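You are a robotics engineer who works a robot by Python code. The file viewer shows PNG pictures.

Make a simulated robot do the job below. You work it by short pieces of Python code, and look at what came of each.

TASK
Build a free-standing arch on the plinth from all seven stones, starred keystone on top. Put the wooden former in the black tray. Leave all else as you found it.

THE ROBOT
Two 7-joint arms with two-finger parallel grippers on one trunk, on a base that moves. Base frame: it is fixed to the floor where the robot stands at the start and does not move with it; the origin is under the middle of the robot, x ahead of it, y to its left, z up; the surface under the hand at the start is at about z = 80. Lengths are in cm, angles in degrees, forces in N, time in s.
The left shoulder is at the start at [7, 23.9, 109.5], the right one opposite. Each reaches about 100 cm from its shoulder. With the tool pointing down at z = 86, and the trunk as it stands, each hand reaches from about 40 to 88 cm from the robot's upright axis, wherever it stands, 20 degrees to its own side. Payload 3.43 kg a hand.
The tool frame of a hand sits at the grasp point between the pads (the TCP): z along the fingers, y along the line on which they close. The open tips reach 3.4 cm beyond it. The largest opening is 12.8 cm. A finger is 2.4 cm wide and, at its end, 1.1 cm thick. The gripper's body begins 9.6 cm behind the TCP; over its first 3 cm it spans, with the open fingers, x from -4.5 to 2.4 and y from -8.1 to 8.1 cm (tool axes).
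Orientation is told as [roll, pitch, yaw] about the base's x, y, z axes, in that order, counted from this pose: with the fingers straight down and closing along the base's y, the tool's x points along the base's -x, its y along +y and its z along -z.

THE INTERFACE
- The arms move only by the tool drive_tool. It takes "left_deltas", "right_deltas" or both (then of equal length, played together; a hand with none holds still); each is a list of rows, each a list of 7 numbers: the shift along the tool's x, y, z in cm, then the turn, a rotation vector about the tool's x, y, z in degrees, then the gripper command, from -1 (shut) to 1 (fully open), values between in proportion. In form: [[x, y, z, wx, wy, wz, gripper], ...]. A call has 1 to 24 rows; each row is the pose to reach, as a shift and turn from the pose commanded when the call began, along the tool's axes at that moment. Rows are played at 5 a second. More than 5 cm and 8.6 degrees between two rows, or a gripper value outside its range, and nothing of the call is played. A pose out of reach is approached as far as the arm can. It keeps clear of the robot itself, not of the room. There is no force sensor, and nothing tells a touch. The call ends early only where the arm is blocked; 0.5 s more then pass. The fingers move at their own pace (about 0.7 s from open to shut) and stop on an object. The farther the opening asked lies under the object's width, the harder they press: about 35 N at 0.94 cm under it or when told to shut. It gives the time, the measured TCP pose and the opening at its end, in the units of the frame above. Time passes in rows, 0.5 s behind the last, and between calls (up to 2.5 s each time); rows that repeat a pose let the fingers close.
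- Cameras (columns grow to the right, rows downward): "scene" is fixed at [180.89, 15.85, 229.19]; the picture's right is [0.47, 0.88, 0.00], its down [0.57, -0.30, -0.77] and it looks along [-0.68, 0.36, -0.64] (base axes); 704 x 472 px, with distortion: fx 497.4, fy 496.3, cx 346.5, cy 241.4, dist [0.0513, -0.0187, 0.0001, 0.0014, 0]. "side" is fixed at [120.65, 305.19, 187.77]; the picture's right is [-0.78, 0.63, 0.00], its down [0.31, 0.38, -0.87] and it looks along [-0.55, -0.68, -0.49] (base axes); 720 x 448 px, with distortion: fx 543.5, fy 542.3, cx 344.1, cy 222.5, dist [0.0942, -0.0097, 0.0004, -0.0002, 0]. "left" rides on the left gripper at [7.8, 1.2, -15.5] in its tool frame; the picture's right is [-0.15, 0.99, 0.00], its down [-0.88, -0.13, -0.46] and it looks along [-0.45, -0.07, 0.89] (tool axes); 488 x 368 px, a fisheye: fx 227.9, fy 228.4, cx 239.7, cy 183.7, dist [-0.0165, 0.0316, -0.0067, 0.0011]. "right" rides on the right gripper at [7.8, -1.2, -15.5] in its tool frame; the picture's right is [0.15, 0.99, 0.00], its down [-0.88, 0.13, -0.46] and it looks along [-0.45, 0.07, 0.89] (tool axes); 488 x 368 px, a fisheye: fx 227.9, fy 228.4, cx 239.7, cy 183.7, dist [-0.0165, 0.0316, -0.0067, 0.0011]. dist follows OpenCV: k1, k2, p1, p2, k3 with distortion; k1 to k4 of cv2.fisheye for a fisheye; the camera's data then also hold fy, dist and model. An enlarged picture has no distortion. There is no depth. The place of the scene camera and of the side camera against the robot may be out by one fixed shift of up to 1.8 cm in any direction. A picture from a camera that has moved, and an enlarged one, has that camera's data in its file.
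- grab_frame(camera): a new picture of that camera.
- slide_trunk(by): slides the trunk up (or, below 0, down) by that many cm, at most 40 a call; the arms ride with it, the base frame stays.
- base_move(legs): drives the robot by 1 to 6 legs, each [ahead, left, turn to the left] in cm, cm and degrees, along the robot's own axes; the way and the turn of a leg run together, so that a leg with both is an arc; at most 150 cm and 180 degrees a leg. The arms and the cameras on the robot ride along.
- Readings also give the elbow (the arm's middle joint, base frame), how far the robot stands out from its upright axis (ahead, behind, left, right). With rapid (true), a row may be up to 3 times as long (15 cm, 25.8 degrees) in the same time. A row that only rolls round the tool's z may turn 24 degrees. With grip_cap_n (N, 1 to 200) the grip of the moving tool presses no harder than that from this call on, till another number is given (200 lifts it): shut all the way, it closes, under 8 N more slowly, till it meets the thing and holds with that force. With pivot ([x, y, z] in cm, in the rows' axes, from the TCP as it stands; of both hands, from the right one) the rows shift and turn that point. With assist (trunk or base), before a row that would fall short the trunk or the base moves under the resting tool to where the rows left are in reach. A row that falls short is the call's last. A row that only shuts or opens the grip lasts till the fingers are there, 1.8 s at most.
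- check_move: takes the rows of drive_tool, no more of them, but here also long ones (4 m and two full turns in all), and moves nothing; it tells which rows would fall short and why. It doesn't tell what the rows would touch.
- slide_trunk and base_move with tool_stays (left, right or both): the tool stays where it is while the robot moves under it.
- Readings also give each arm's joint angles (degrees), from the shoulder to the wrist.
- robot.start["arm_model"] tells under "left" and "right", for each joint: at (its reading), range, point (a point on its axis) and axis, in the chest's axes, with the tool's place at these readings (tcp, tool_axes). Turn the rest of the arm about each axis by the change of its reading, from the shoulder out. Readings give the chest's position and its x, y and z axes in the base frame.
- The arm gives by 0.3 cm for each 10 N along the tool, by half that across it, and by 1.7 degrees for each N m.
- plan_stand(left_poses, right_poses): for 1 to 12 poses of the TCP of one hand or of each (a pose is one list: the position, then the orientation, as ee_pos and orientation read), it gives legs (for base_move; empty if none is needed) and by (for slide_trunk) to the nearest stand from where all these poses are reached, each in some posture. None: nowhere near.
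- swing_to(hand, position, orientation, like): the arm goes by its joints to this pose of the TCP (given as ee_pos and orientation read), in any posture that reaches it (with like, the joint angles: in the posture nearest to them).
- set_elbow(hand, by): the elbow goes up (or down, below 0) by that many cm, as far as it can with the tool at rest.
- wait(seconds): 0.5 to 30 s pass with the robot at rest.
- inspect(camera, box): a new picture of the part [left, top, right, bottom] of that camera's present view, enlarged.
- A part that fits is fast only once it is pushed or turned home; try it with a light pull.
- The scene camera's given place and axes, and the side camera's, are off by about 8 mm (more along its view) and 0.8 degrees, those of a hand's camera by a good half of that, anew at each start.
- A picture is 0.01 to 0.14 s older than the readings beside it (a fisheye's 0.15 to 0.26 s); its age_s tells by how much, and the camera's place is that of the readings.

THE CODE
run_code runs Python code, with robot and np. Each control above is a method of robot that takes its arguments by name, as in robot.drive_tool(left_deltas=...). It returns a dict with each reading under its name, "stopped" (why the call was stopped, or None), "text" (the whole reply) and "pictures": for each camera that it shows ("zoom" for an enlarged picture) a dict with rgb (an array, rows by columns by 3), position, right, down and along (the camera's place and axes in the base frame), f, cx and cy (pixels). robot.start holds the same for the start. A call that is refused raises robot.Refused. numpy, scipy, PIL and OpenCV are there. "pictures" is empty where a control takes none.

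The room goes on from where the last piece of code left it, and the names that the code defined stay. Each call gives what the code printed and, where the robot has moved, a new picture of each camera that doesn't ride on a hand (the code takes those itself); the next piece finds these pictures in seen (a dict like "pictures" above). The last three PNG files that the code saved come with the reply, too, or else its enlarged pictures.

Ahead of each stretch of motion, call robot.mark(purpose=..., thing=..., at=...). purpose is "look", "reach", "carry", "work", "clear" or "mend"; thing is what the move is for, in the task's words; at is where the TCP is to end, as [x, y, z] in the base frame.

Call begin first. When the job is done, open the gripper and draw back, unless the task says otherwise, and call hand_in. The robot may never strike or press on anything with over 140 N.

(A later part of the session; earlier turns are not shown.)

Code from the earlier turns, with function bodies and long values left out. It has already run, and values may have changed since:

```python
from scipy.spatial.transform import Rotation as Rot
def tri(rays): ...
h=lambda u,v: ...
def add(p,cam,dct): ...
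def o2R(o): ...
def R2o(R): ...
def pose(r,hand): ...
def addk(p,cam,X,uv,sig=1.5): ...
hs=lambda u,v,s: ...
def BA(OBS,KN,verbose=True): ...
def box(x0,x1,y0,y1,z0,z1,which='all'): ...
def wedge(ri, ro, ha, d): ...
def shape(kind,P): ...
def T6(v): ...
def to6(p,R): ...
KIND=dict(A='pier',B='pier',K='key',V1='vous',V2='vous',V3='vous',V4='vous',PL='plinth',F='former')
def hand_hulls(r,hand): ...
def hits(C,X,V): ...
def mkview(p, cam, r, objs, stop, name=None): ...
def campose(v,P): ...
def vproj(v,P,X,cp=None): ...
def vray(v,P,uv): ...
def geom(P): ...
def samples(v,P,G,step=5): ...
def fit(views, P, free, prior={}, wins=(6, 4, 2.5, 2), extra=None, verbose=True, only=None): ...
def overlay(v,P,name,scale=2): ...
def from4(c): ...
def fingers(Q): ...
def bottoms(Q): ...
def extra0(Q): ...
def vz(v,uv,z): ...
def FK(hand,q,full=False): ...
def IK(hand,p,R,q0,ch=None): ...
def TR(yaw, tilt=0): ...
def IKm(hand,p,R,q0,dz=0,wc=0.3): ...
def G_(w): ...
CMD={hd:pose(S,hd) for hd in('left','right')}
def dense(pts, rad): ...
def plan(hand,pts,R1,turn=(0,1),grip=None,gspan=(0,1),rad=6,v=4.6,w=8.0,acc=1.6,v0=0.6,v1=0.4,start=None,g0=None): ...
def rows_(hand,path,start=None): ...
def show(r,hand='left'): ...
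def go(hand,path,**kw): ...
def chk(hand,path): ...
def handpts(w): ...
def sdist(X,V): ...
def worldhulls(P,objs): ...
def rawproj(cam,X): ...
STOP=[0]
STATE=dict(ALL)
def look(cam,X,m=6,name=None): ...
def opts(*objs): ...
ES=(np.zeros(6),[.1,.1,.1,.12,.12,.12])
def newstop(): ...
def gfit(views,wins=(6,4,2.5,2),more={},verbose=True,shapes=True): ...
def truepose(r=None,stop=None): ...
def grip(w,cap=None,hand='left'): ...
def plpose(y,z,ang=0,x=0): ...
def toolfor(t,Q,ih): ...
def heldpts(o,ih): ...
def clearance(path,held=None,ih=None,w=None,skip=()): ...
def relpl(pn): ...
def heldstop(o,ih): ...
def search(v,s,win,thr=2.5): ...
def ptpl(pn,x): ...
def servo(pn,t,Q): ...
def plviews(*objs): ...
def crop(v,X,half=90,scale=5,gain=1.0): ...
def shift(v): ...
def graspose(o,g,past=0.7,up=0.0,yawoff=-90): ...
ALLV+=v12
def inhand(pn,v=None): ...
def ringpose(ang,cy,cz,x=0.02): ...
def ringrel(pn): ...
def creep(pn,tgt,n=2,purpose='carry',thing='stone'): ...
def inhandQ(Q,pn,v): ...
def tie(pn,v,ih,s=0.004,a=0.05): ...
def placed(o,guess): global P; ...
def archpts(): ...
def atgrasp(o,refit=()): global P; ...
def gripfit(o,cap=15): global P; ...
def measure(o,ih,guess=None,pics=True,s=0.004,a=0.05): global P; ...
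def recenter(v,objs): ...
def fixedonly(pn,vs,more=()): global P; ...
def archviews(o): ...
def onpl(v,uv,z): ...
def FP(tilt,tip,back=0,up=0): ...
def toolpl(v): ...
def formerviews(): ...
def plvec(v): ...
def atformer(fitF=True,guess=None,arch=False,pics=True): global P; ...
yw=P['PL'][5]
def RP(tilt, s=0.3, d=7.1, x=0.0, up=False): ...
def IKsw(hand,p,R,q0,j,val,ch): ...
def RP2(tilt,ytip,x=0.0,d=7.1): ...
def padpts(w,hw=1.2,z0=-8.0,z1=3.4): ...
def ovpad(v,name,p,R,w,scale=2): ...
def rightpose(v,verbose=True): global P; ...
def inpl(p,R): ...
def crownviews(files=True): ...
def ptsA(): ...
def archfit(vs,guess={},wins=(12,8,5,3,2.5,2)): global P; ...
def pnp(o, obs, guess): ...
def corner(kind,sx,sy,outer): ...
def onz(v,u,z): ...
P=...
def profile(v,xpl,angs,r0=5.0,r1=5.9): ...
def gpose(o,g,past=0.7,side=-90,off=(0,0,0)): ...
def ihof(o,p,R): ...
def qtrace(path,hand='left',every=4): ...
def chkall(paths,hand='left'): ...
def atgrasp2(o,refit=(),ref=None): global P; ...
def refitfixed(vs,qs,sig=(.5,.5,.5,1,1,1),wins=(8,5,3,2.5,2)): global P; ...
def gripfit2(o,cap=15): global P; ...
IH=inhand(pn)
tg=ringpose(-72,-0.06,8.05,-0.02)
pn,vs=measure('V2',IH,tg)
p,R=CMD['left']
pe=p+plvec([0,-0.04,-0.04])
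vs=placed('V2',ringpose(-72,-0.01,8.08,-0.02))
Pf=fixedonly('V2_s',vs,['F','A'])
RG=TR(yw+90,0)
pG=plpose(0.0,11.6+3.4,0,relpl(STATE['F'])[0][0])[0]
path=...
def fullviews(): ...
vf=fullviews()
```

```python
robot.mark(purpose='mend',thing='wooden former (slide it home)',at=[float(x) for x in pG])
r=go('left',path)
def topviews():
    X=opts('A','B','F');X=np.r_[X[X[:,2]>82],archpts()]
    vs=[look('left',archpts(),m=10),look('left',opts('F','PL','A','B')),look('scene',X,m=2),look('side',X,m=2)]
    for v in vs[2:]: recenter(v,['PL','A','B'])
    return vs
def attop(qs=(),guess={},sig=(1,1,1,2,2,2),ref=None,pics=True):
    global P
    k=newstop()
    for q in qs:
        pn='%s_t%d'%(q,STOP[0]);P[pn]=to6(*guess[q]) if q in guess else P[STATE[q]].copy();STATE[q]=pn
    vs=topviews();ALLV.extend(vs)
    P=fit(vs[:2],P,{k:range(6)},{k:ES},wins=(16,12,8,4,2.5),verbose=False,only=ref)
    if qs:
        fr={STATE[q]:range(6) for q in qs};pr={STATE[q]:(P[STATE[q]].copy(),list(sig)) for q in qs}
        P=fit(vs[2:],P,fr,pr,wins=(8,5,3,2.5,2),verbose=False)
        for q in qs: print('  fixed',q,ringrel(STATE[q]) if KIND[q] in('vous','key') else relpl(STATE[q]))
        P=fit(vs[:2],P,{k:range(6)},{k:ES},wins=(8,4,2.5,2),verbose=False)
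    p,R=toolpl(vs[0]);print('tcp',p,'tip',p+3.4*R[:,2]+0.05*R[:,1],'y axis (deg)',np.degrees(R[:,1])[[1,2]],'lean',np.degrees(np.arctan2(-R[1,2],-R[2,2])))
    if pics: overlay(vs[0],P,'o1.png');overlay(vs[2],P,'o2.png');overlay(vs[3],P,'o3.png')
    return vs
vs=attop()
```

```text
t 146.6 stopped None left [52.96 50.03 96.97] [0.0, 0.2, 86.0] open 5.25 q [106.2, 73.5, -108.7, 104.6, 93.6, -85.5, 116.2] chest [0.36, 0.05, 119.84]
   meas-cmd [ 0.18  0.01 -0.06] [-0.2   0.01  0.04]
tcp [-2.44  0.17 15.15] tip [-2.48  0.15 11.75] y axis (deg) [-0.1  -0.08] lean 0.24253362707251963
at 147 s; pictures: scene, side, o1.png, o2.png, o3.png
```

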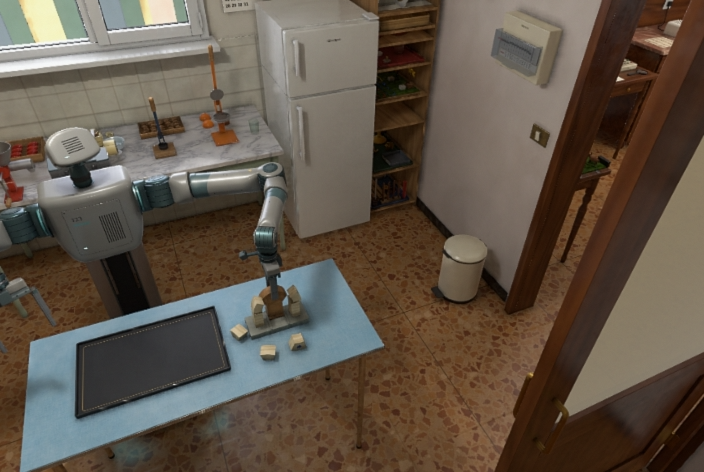

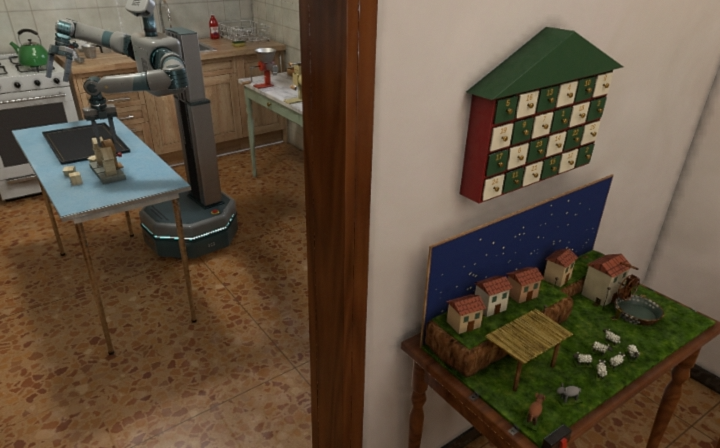

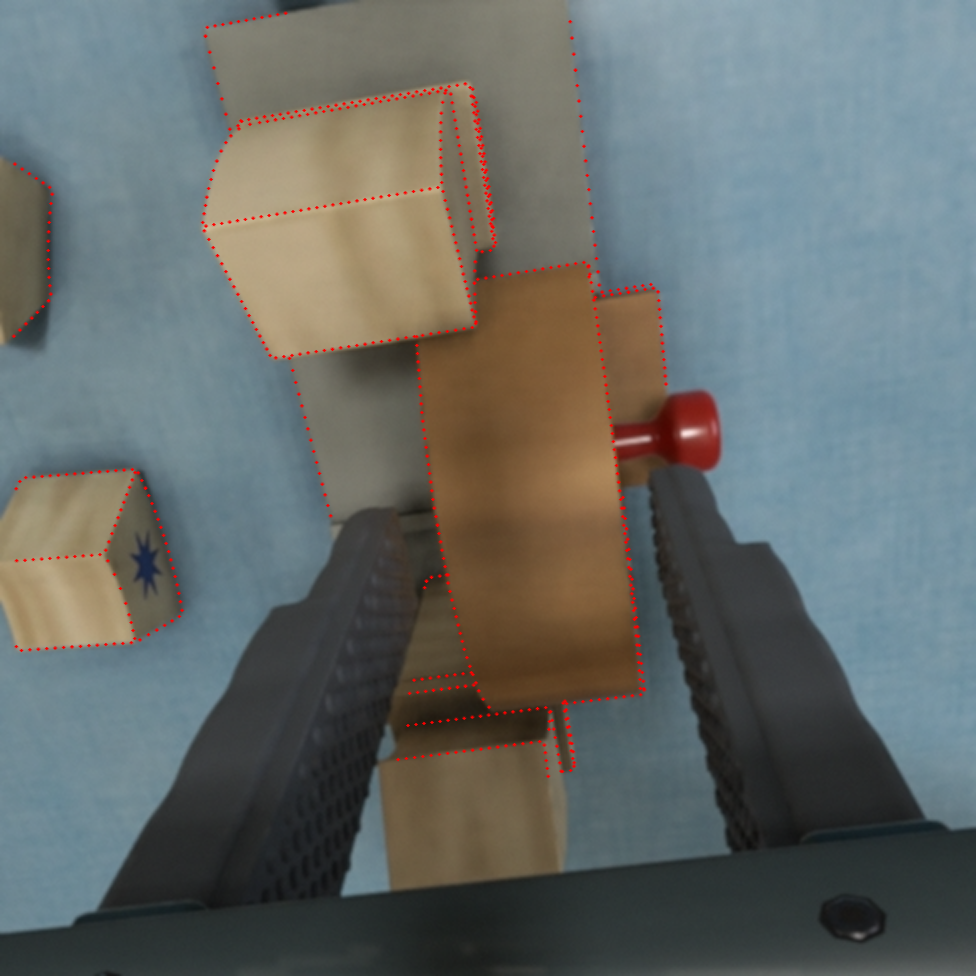

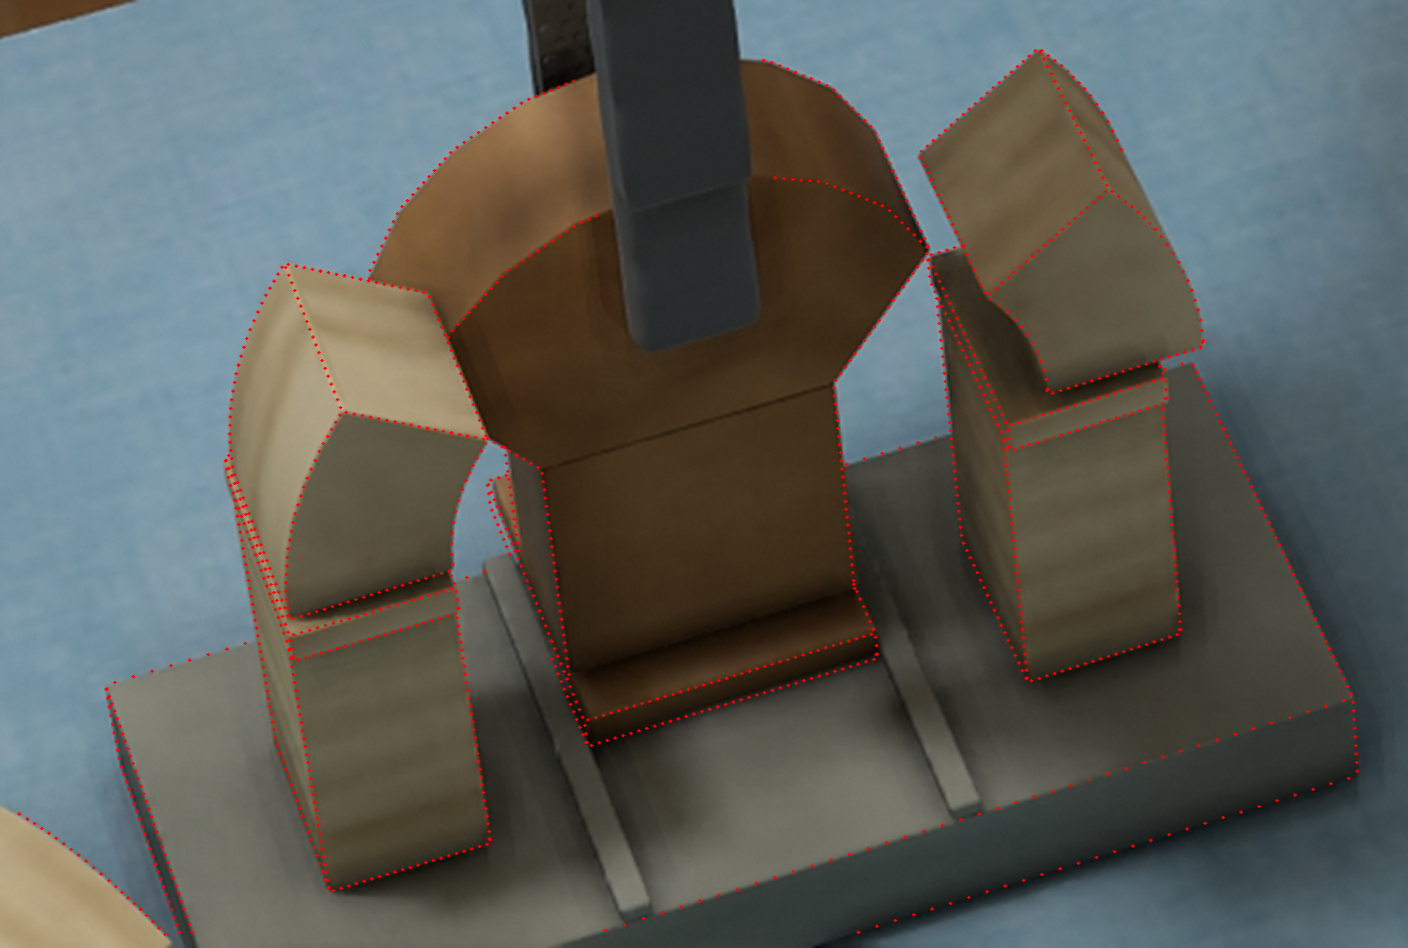

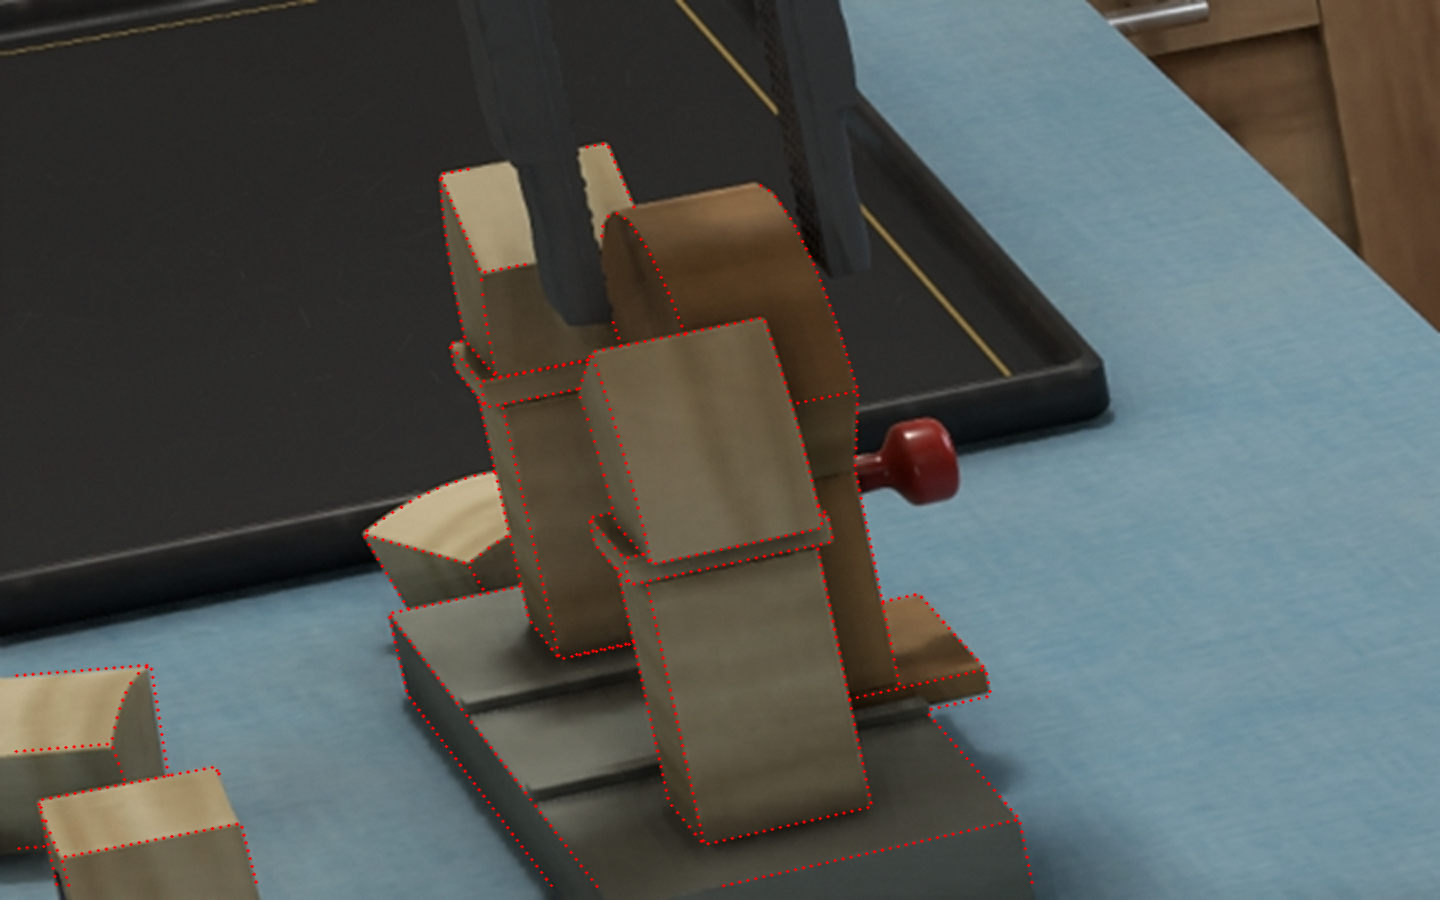

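```python
p,R=CMD['left'];p1=p+plvec([-0.17,0,0])
r=go('left',[(p1,R,G_(4.6)),(p1,R,-1)],grip_cap_n=15)
p2=p1+plvec([2.3,0.04,-0.02])
robot.mark(purpose='mend',thing='wooden former (slide it home)',at=[float(x) for x in p2])
r=go('left',plan('left',[p2],R,v=0.7,acc=0.4,v0=0.25,v1=0.15))
vs=attop(['F','V2'],{'F':plpose(0.02,0,0,-0.5)},ref=['PL','A','B','V2','V1'])
```

```text
t 148.1 stopped None left [52.65 50.02 96.92] [0.1, 0.2, 86.0] open 3.59 q [107.6, 73.6, -110.7, 104.9, 93.9, -84.9, 116.2] chest [0.29, 0.02, 119.94]
   meas-cmd [ 0.04 -0.01 -0.11] [-0.19  0.11  0.04]
t 149.5 stopped None left [54.92 49.89 97.08] [0.3, 0.1, 86.0] open 3.59 q [106.4, 70.6, -110.1, 100.8, 94.6, -84.6, 115.0] chest [0.29, 0.01, 119.94]
   meas-cmd [ 0.01 -0.01  0.07] [-0.08  0.31  0.04]
  fixed F (array([-0.58, -0.01, -0.01]), array([-0.46,  0.16,  0.13]))
  fixed V2 x -0.02 centre y -0.01 z 8.04 ang -71.70 pitch 0.01 yaw 0.24
tcp [-0.51  0.2  14.91] tip [-0.57  0.18 11.51] y axis (deg) [-0.02  0.27] lean 0.2816421300324437
at 150 s; pictures: scene, side, o1.png, o2.png, o3.png
```

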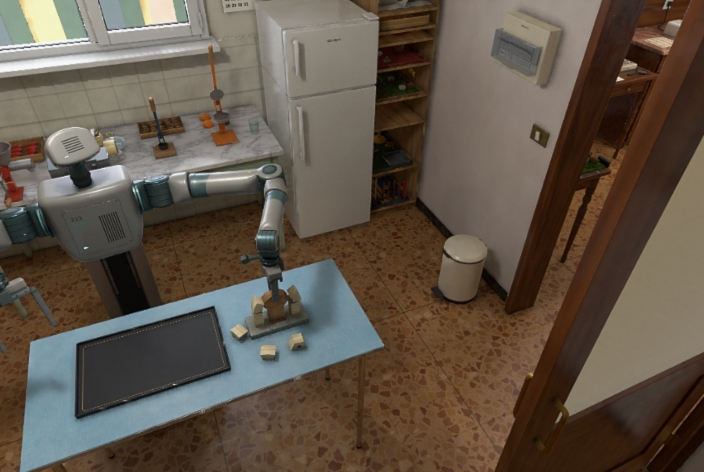

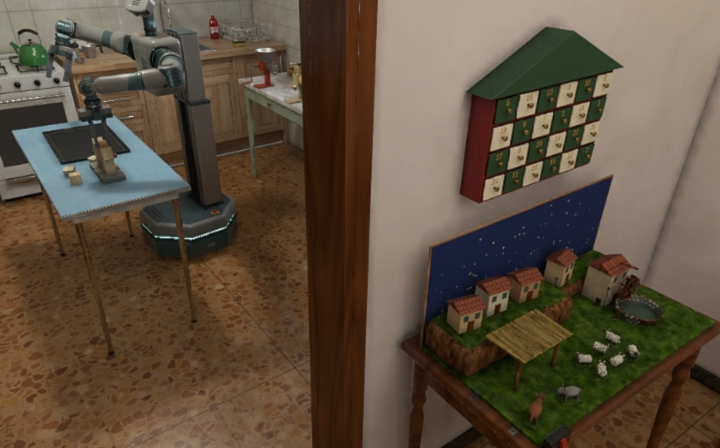

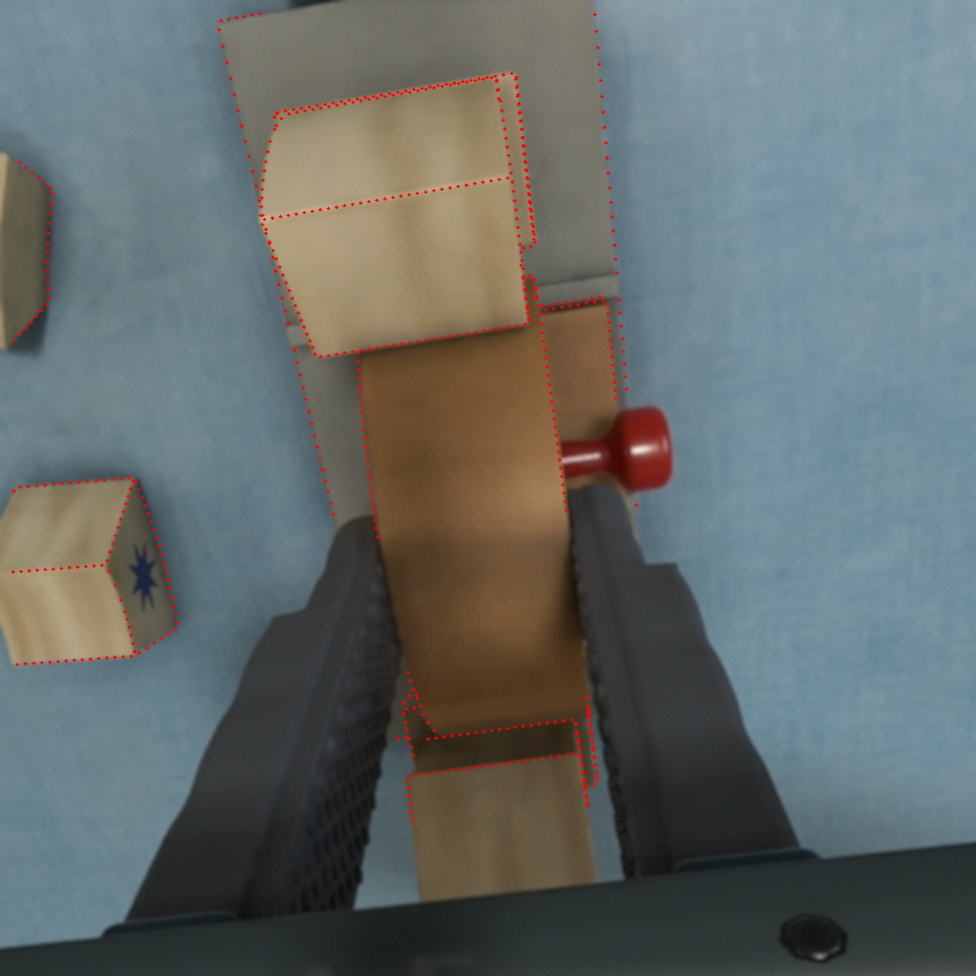

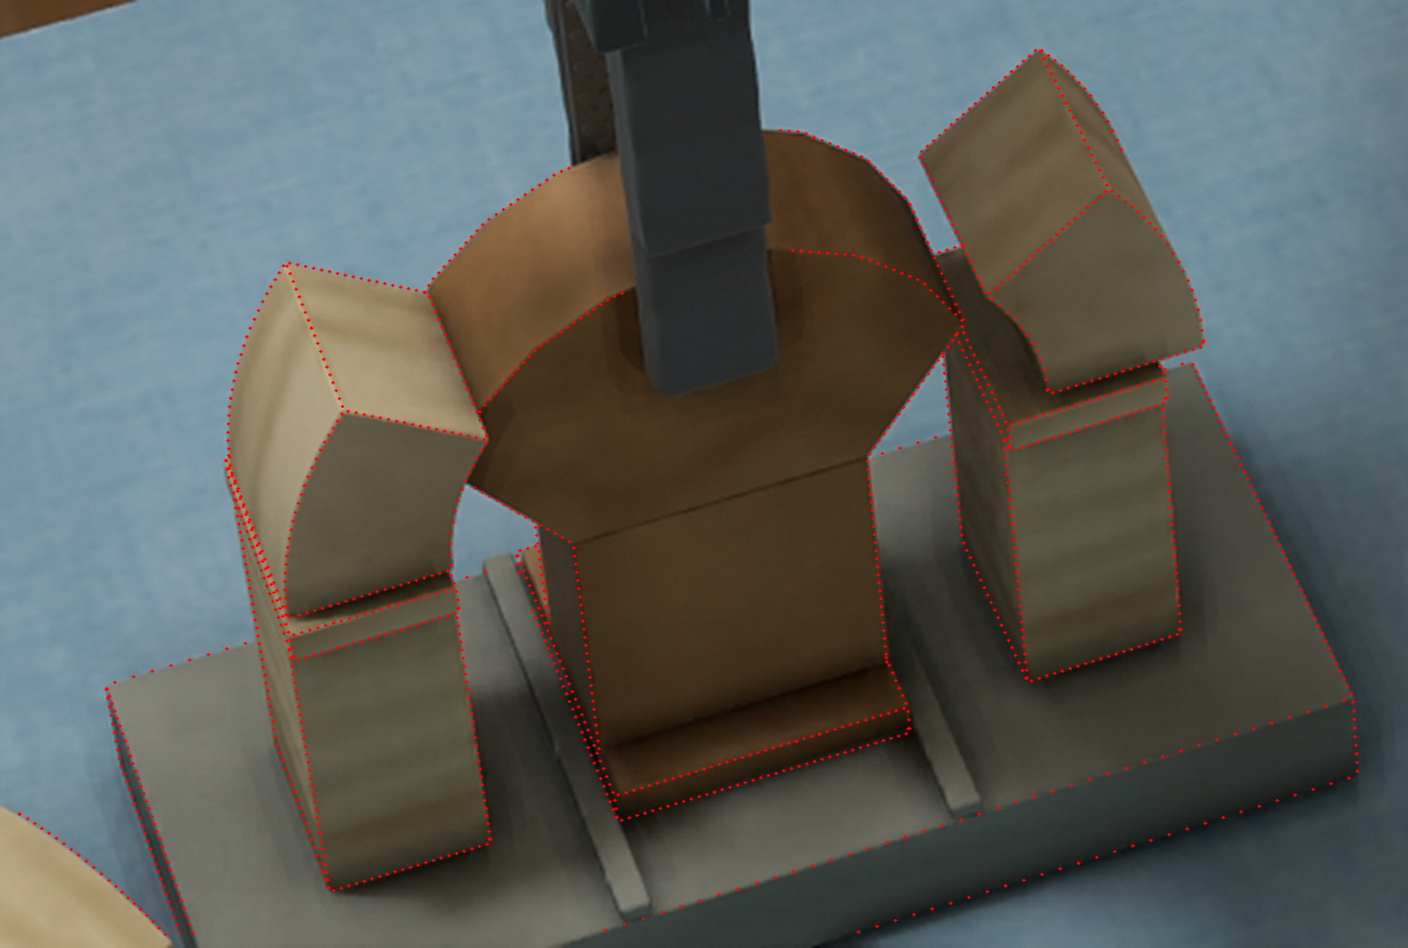

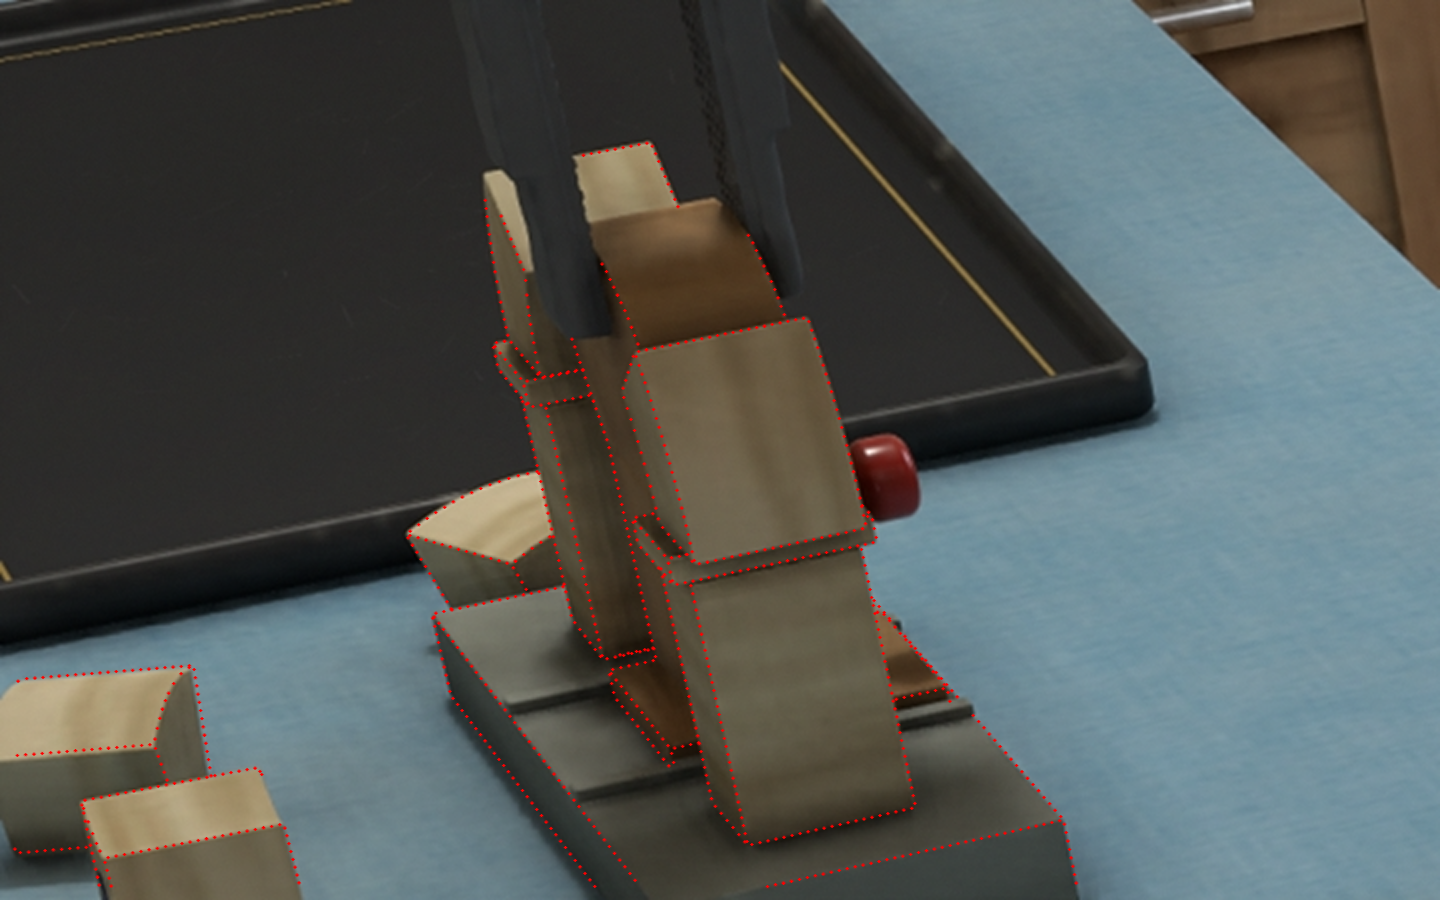

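```python
p,R=CMD['left']
robot.mark(purpose='clear',thing='wooden former',at=[float(x) for x in p])
r=grip(5.7)
vs=attop(['F','V2','V1'],ref=['PL','A','B','V2','V1'],pics=False)
pG,RG=gpose('V1',45,past=0.6,side=90,off=(0,0,0.15));print(R2o(RG),RG[:,2])
path=plan('left',[p+[0,0,4.2],pG-RG[:,2]*7,pG],RG,turn=(0.15,0.75),grip=G_(5.7),rad=[3,3],v=2.8,acc=1.0,v0=0.5,v1=0.2)
clearance(path);chk('left',path)
robot.mark(purpose='mend',thing='left lower wedge stone',at=[float(x) for x in pG])
r=go('left',path)
vs=atgrasp2('V1',ref=['V1','PL','B','F'])
```

```text
t 150.6 stopped None left [54.97 49.93 97.07] [-0.2, 0.1, 85.9] open 5.68 q [106.4, 70.8, -110.0, 101.0, 94.3, -84.3, 115.1] chest [0.28, 0.03, 119.94]
   meas-cmd [0.06 0.03 0.06] [-0.11 -0.19 -0.06]
  fixed F (array([-0.58, -0.  , -0.03]), array([-0.31,  0.05,  0.15]))
  fixed V2 x -0.01 centre y -0.02 z 8.05 ang -71.68 pitch -0.10 yaw 0.22
  fixed V1 x 0.02 centre y 1.10 z 7.99 ang 71.24 pitch 0.08 yaw 0.44
tcp [-0.42  0.2  14.94] tip [-0.46  0.19 11.54] y axis (deg) [-0.14 -0.14] lean 0.19751874419820348
[ 0.09 26.24 86.44] [-0.03 -0.44 -0.9 ]
11 rows F:1.0/z94.5 F:1.0/z96.3 F:2.4/z97.7 F:3.1/z97.6 V1:2.1/z97.6 V1:2.8/z97.5 V1:1.5/z95.8 V1:0.8/z93.9 V1:0.8/z92.6 V1:0.8/z91.7 V1:0.8/z91.3
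11 rows: every row is in reach
t 153.1 stopped None left [56.1  58.9  94.87] [-0.1, 26.1, 86.3] open 5.68 q [98.3, 71.6, -108.0, 68.2, 122.1, -85.8, 79.0] chest [0.33, 0.17, 119.43]
   meas-cmd [-0.02 -0.16 -0.  ] [ 0.12 -0.18 -0.05]
left62  B:33/0.39 V1:153/0.39 PL:84/0.23 F:88/0.70
e_left_62 [ 0.17  0.4   0.12  0.11  0.06 -0.13] +- [0.01 0.01 0.02 0.05 0.05 0.07]
stone in hand frame [0.47 0.07 3.07] [134.95   0.14 -90.12]
at 153 s; pictures: scene, side, o1.png, o2.png, o3.png
```

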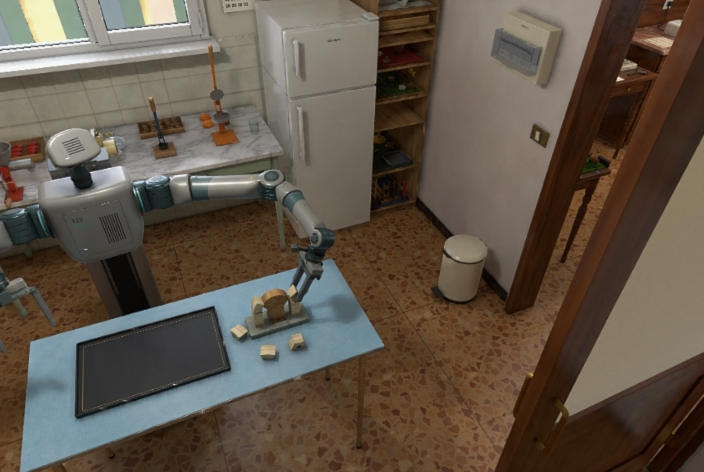

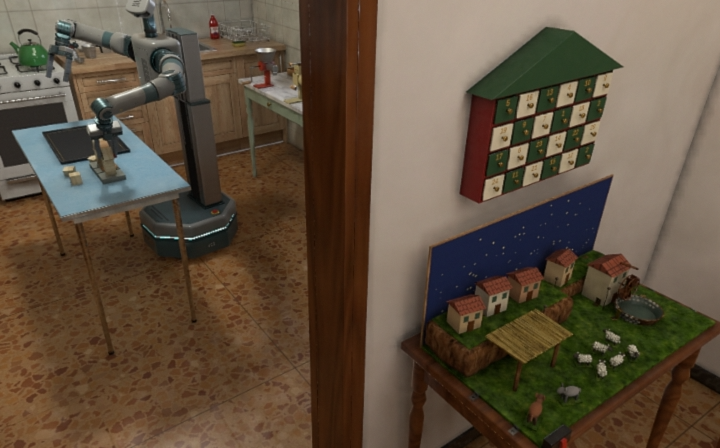

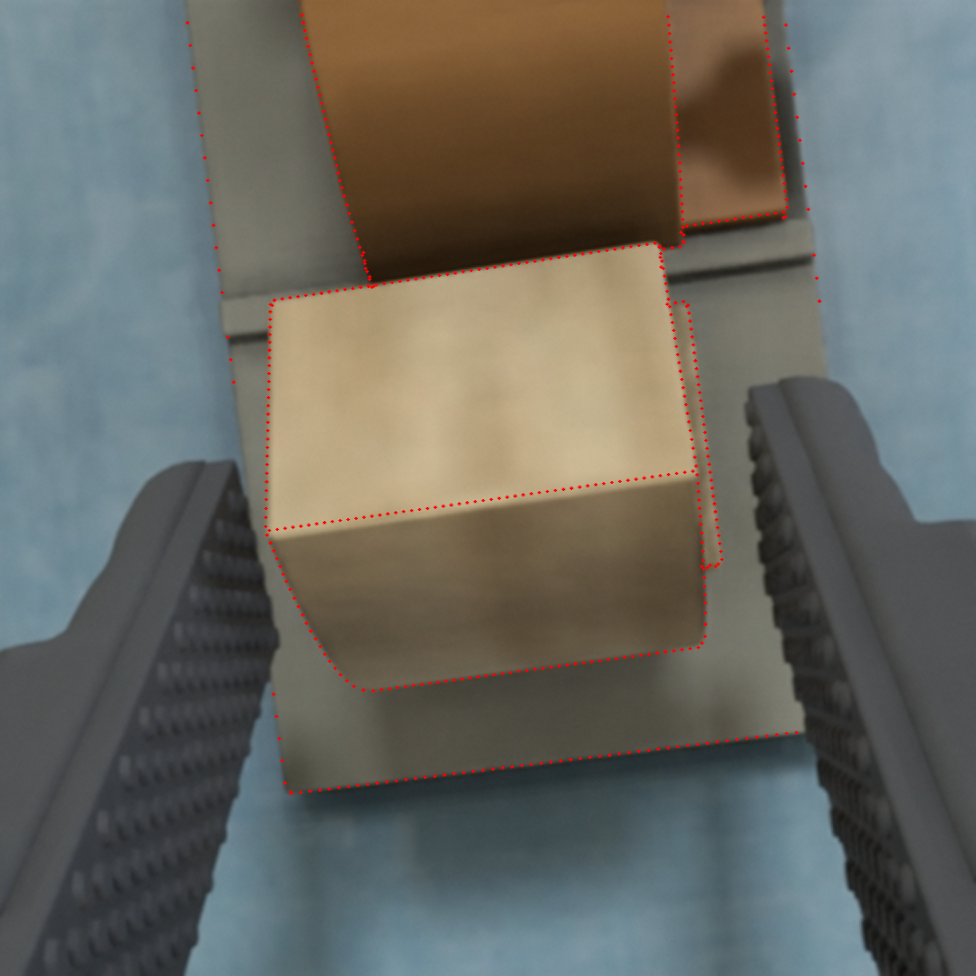

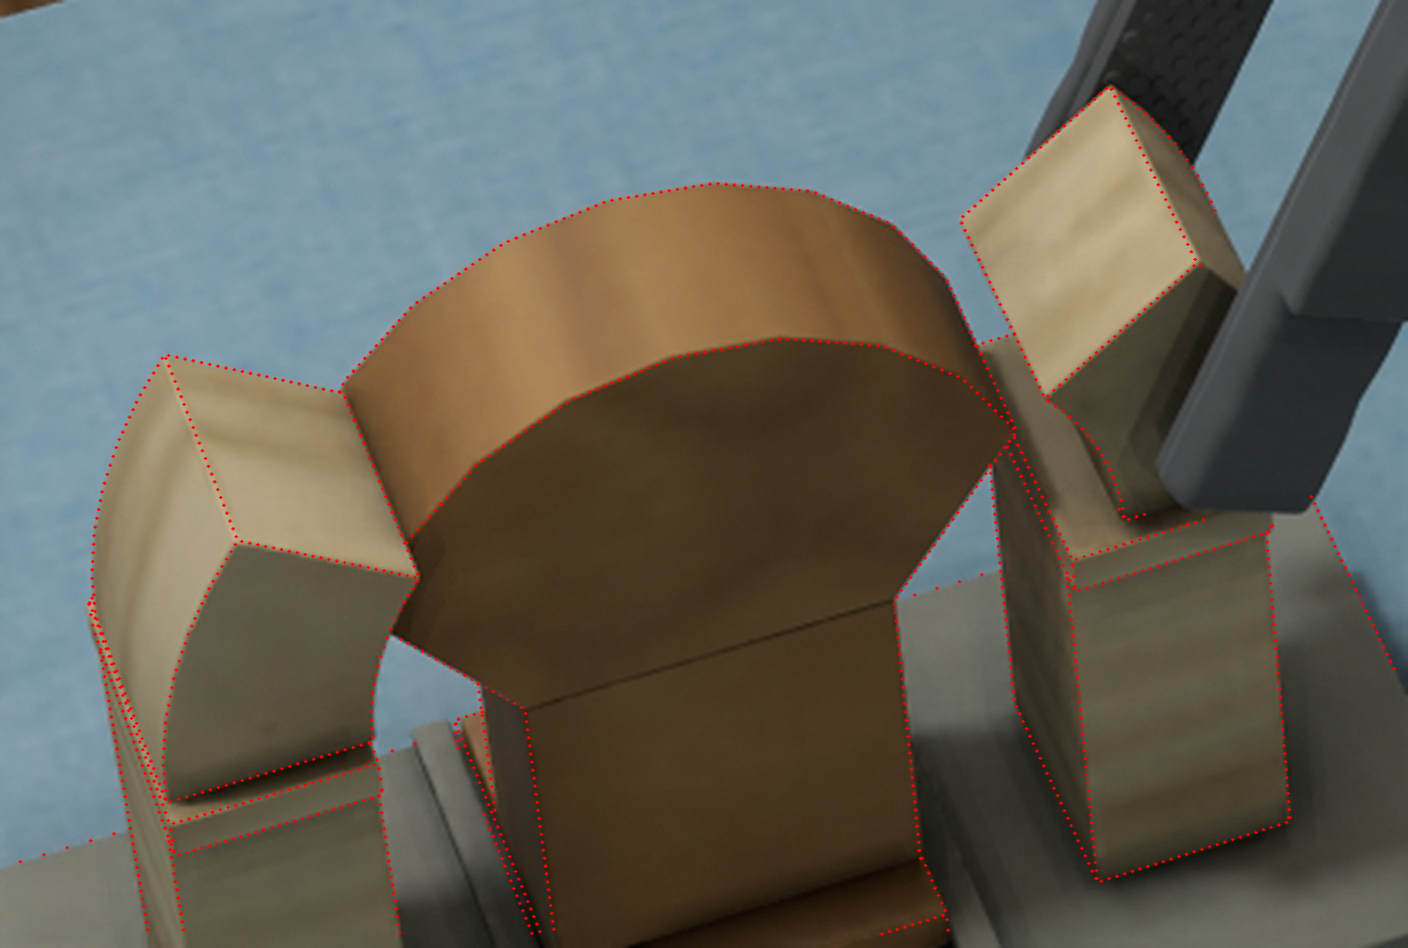

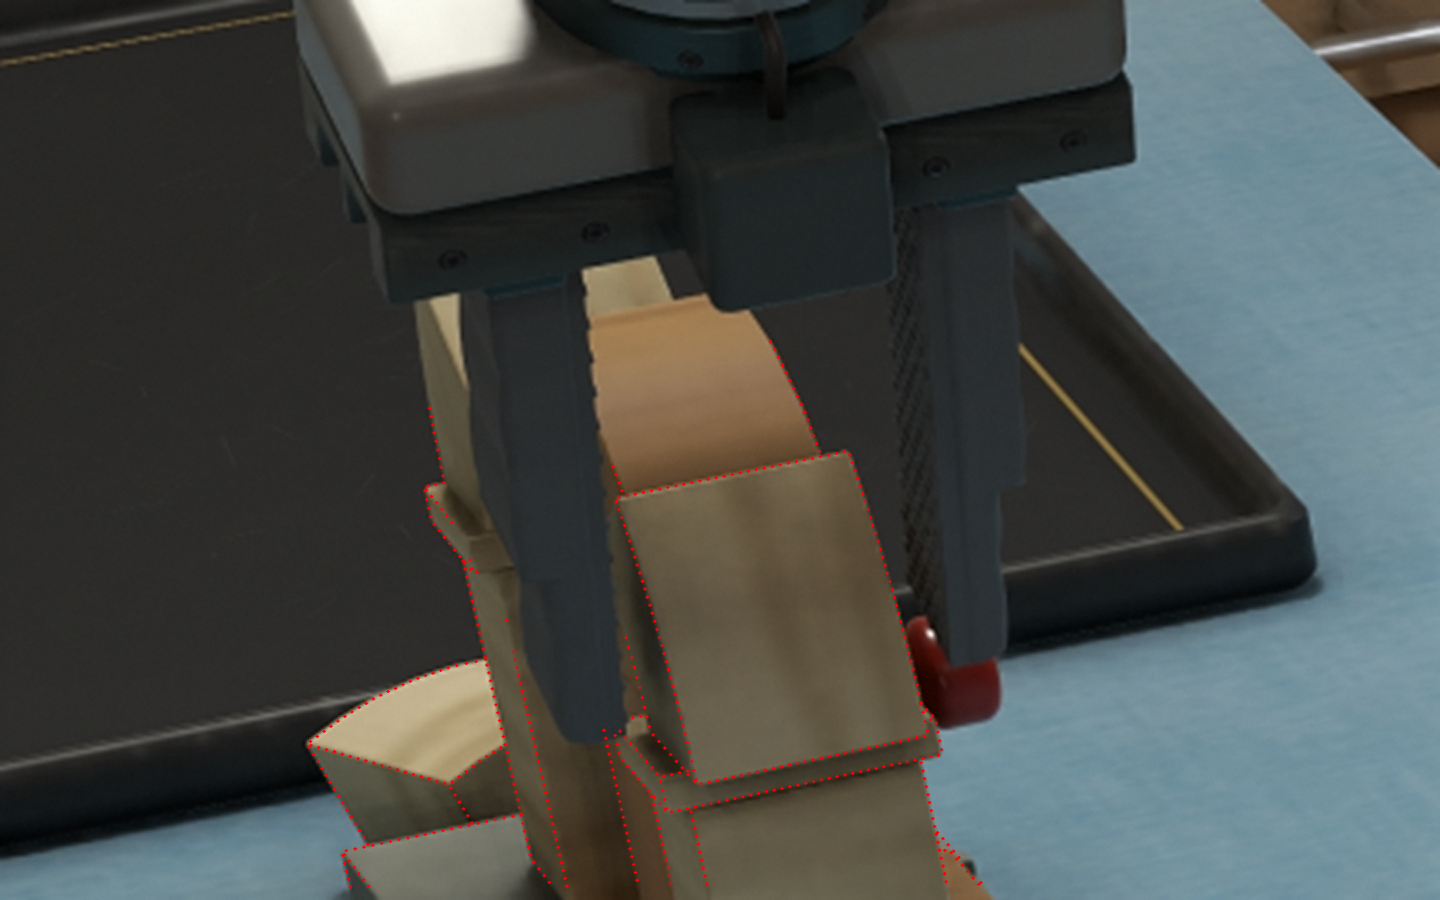

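```python
a,e=relpl(STATE['V1']);P[STATE['V1']]=to6(plpose(a[1],a[2],0,a[0])[0],plpose(0,0,72)[1]@np.eye(3));t,Q=T6(P[STATE['V1']]);P[STATE['V1']]=to6(t,Rot.from_euler('z',0.5,degrees=True).as_matrix()@Q)
robot.mark(purpose='mend',thing='left lower wedge stone',at=[float(x) for x in CMD['left'][0]+plvec([0,-1,0])])
IH=gripfit2('V1')
pn,vs=measure('V1',IH,s=0.03,a=0.3,pics=False);IH=inhand(pn)
tg=ringpose(72,0.16,8.20,0.0)
p1,R1=servo(pn,*tg);p,R=CMD['left'];print(p1-p)
up=np.array([0,0,(p1-p)[2]])
r=go('left',[(p+up+(p1-p-up)*f,R1,-1) for f in(0.1,0.5,0.85,1.0)])
pn,vs=measure('V1',IH,tg);Pf=fixedonly(pn,vs,['F','V2','B'])
```

```text
t 154.4 stopped None left [56.1  58.92 94.91] [0.3, 26.3, 86.4] open 4.22 q [98.1, 71.4, -107.9, 67.7, 122.3, -86.1, 78.9] chest [0.29, 0.16, 119.44]
   meas-cmd [-0.02 -0.14  0.04] [-0.05  0.19 -0.13]
left63  V1:160/0.32
e_left_63 [ 0.08  0.12 -0.07  0.07 -0.01 -0.03] +- [0.01 0.01 0.04 0.08 0.12 0.1 ]
in hand [0.43 0.05 2.91] [134.24   0.25 -90.03]
left64  B:7/0.60 V1:174/0.46 PL:76/0.18 F:98/0.62
left64  A:16/1.07 B:4/0.32 K:63/0.50 V1:97/0.23 V2:36/0.58 V4:23/0.35 PL:112/0.34 F:130/0.48
scene64  A:153/1.13 B:189/0.38 V1:95/0.31 V2:179/0.24 PL:30/0.51 F:295/0.51
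side64  A:92/0.34 B:84/0.22 V1:71/0.38 V2:26/0.49 V3:57/0.54 PL:33/0.28 F:34/0.18
e_left_64 [ 0.09  0.12 -0.1   0.06  0.02 -0.02] +- [0.01 0.01 0.01 0.04 0.03 0.05]
V1_64 [ 56.03  57.69  92.32 -72.05   0.09  -3.52] +- [0.01 0.01 0.01 0.09 0.18 0.12]
x 0.03 centre y 1.07 z 8.08 ang 72.05 pitch 0.09 yaw 0.52 | in hand [0.43 0.05 2.88] [134.21   0.21 -90.07]
[-0.08 -0.91  0.12]
t 156.3 stopped None left [55.96 58.15 94.97] [0.4, 26.3, 85.9] open 4.16 q [98.3, 71.8, -107.6, 69.9, 121.9, -85.8, 80.2] chest [0.34, 0.18, 119.43]
   meas-cmd [-0.07 -0.   -0.03] [-0.09  0.37 -0.16]
left65  B:81/0.41 V1:192/0.66 PL:73/0.25 F:107/0.91
left65  A:16/0.77 B:45/0.15 K:63/0.49 V1:106/0.26 V2:39/0.87 V4:22/0.67 PL:109/0.43 F:127/0.32
scene65  A:150/1.12 B:175/0.31 V1:119/0.51 V2:179/0.26 PL:30/0.60 F:267/0.52
side65  A:94/0.31 B:116/0.12 V1:83/0.22 V2:30/0.41 V3:57/0.56 PL:33/0.25 F:34/0.24
e_left_65 [ 0.17  0.12 -0.1   0.13  0.09  0.14] +- [0.01 0.01 0.01 0.04 0.04 0.04]
V1_65 [ 55.96  56.72  92.39 -72.01   0.24  -3.94] +- [0.01 0.   0.01 0.06 0.06 0.06]
x 0.02 centre y 0.10 z 8.16 ang 72.01 pitch 0.24 yaw 0.11 | in hand [0.43 0.06 2.88] [134.2    0.21 -90.07]
fixed only: x 0.03 centre y 0.12 z 8.16 ang 71.99 pitch 0.37 yaw 0.18
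   F (array([-0.55,  0.04, -0.01]), array([-0.05, -0.06,  0.12]))
   V2 x -0.02 centre y -0.01 z 8.03 ang -71.63 pitch -0.02 yaw 0.21
   B (array([0.05, 7.19, 8.02]), array([ 0.03, -0.04,  0.35]))
at 156 s; pictures: scene, side, o1.png, o2.png, o3.png
```

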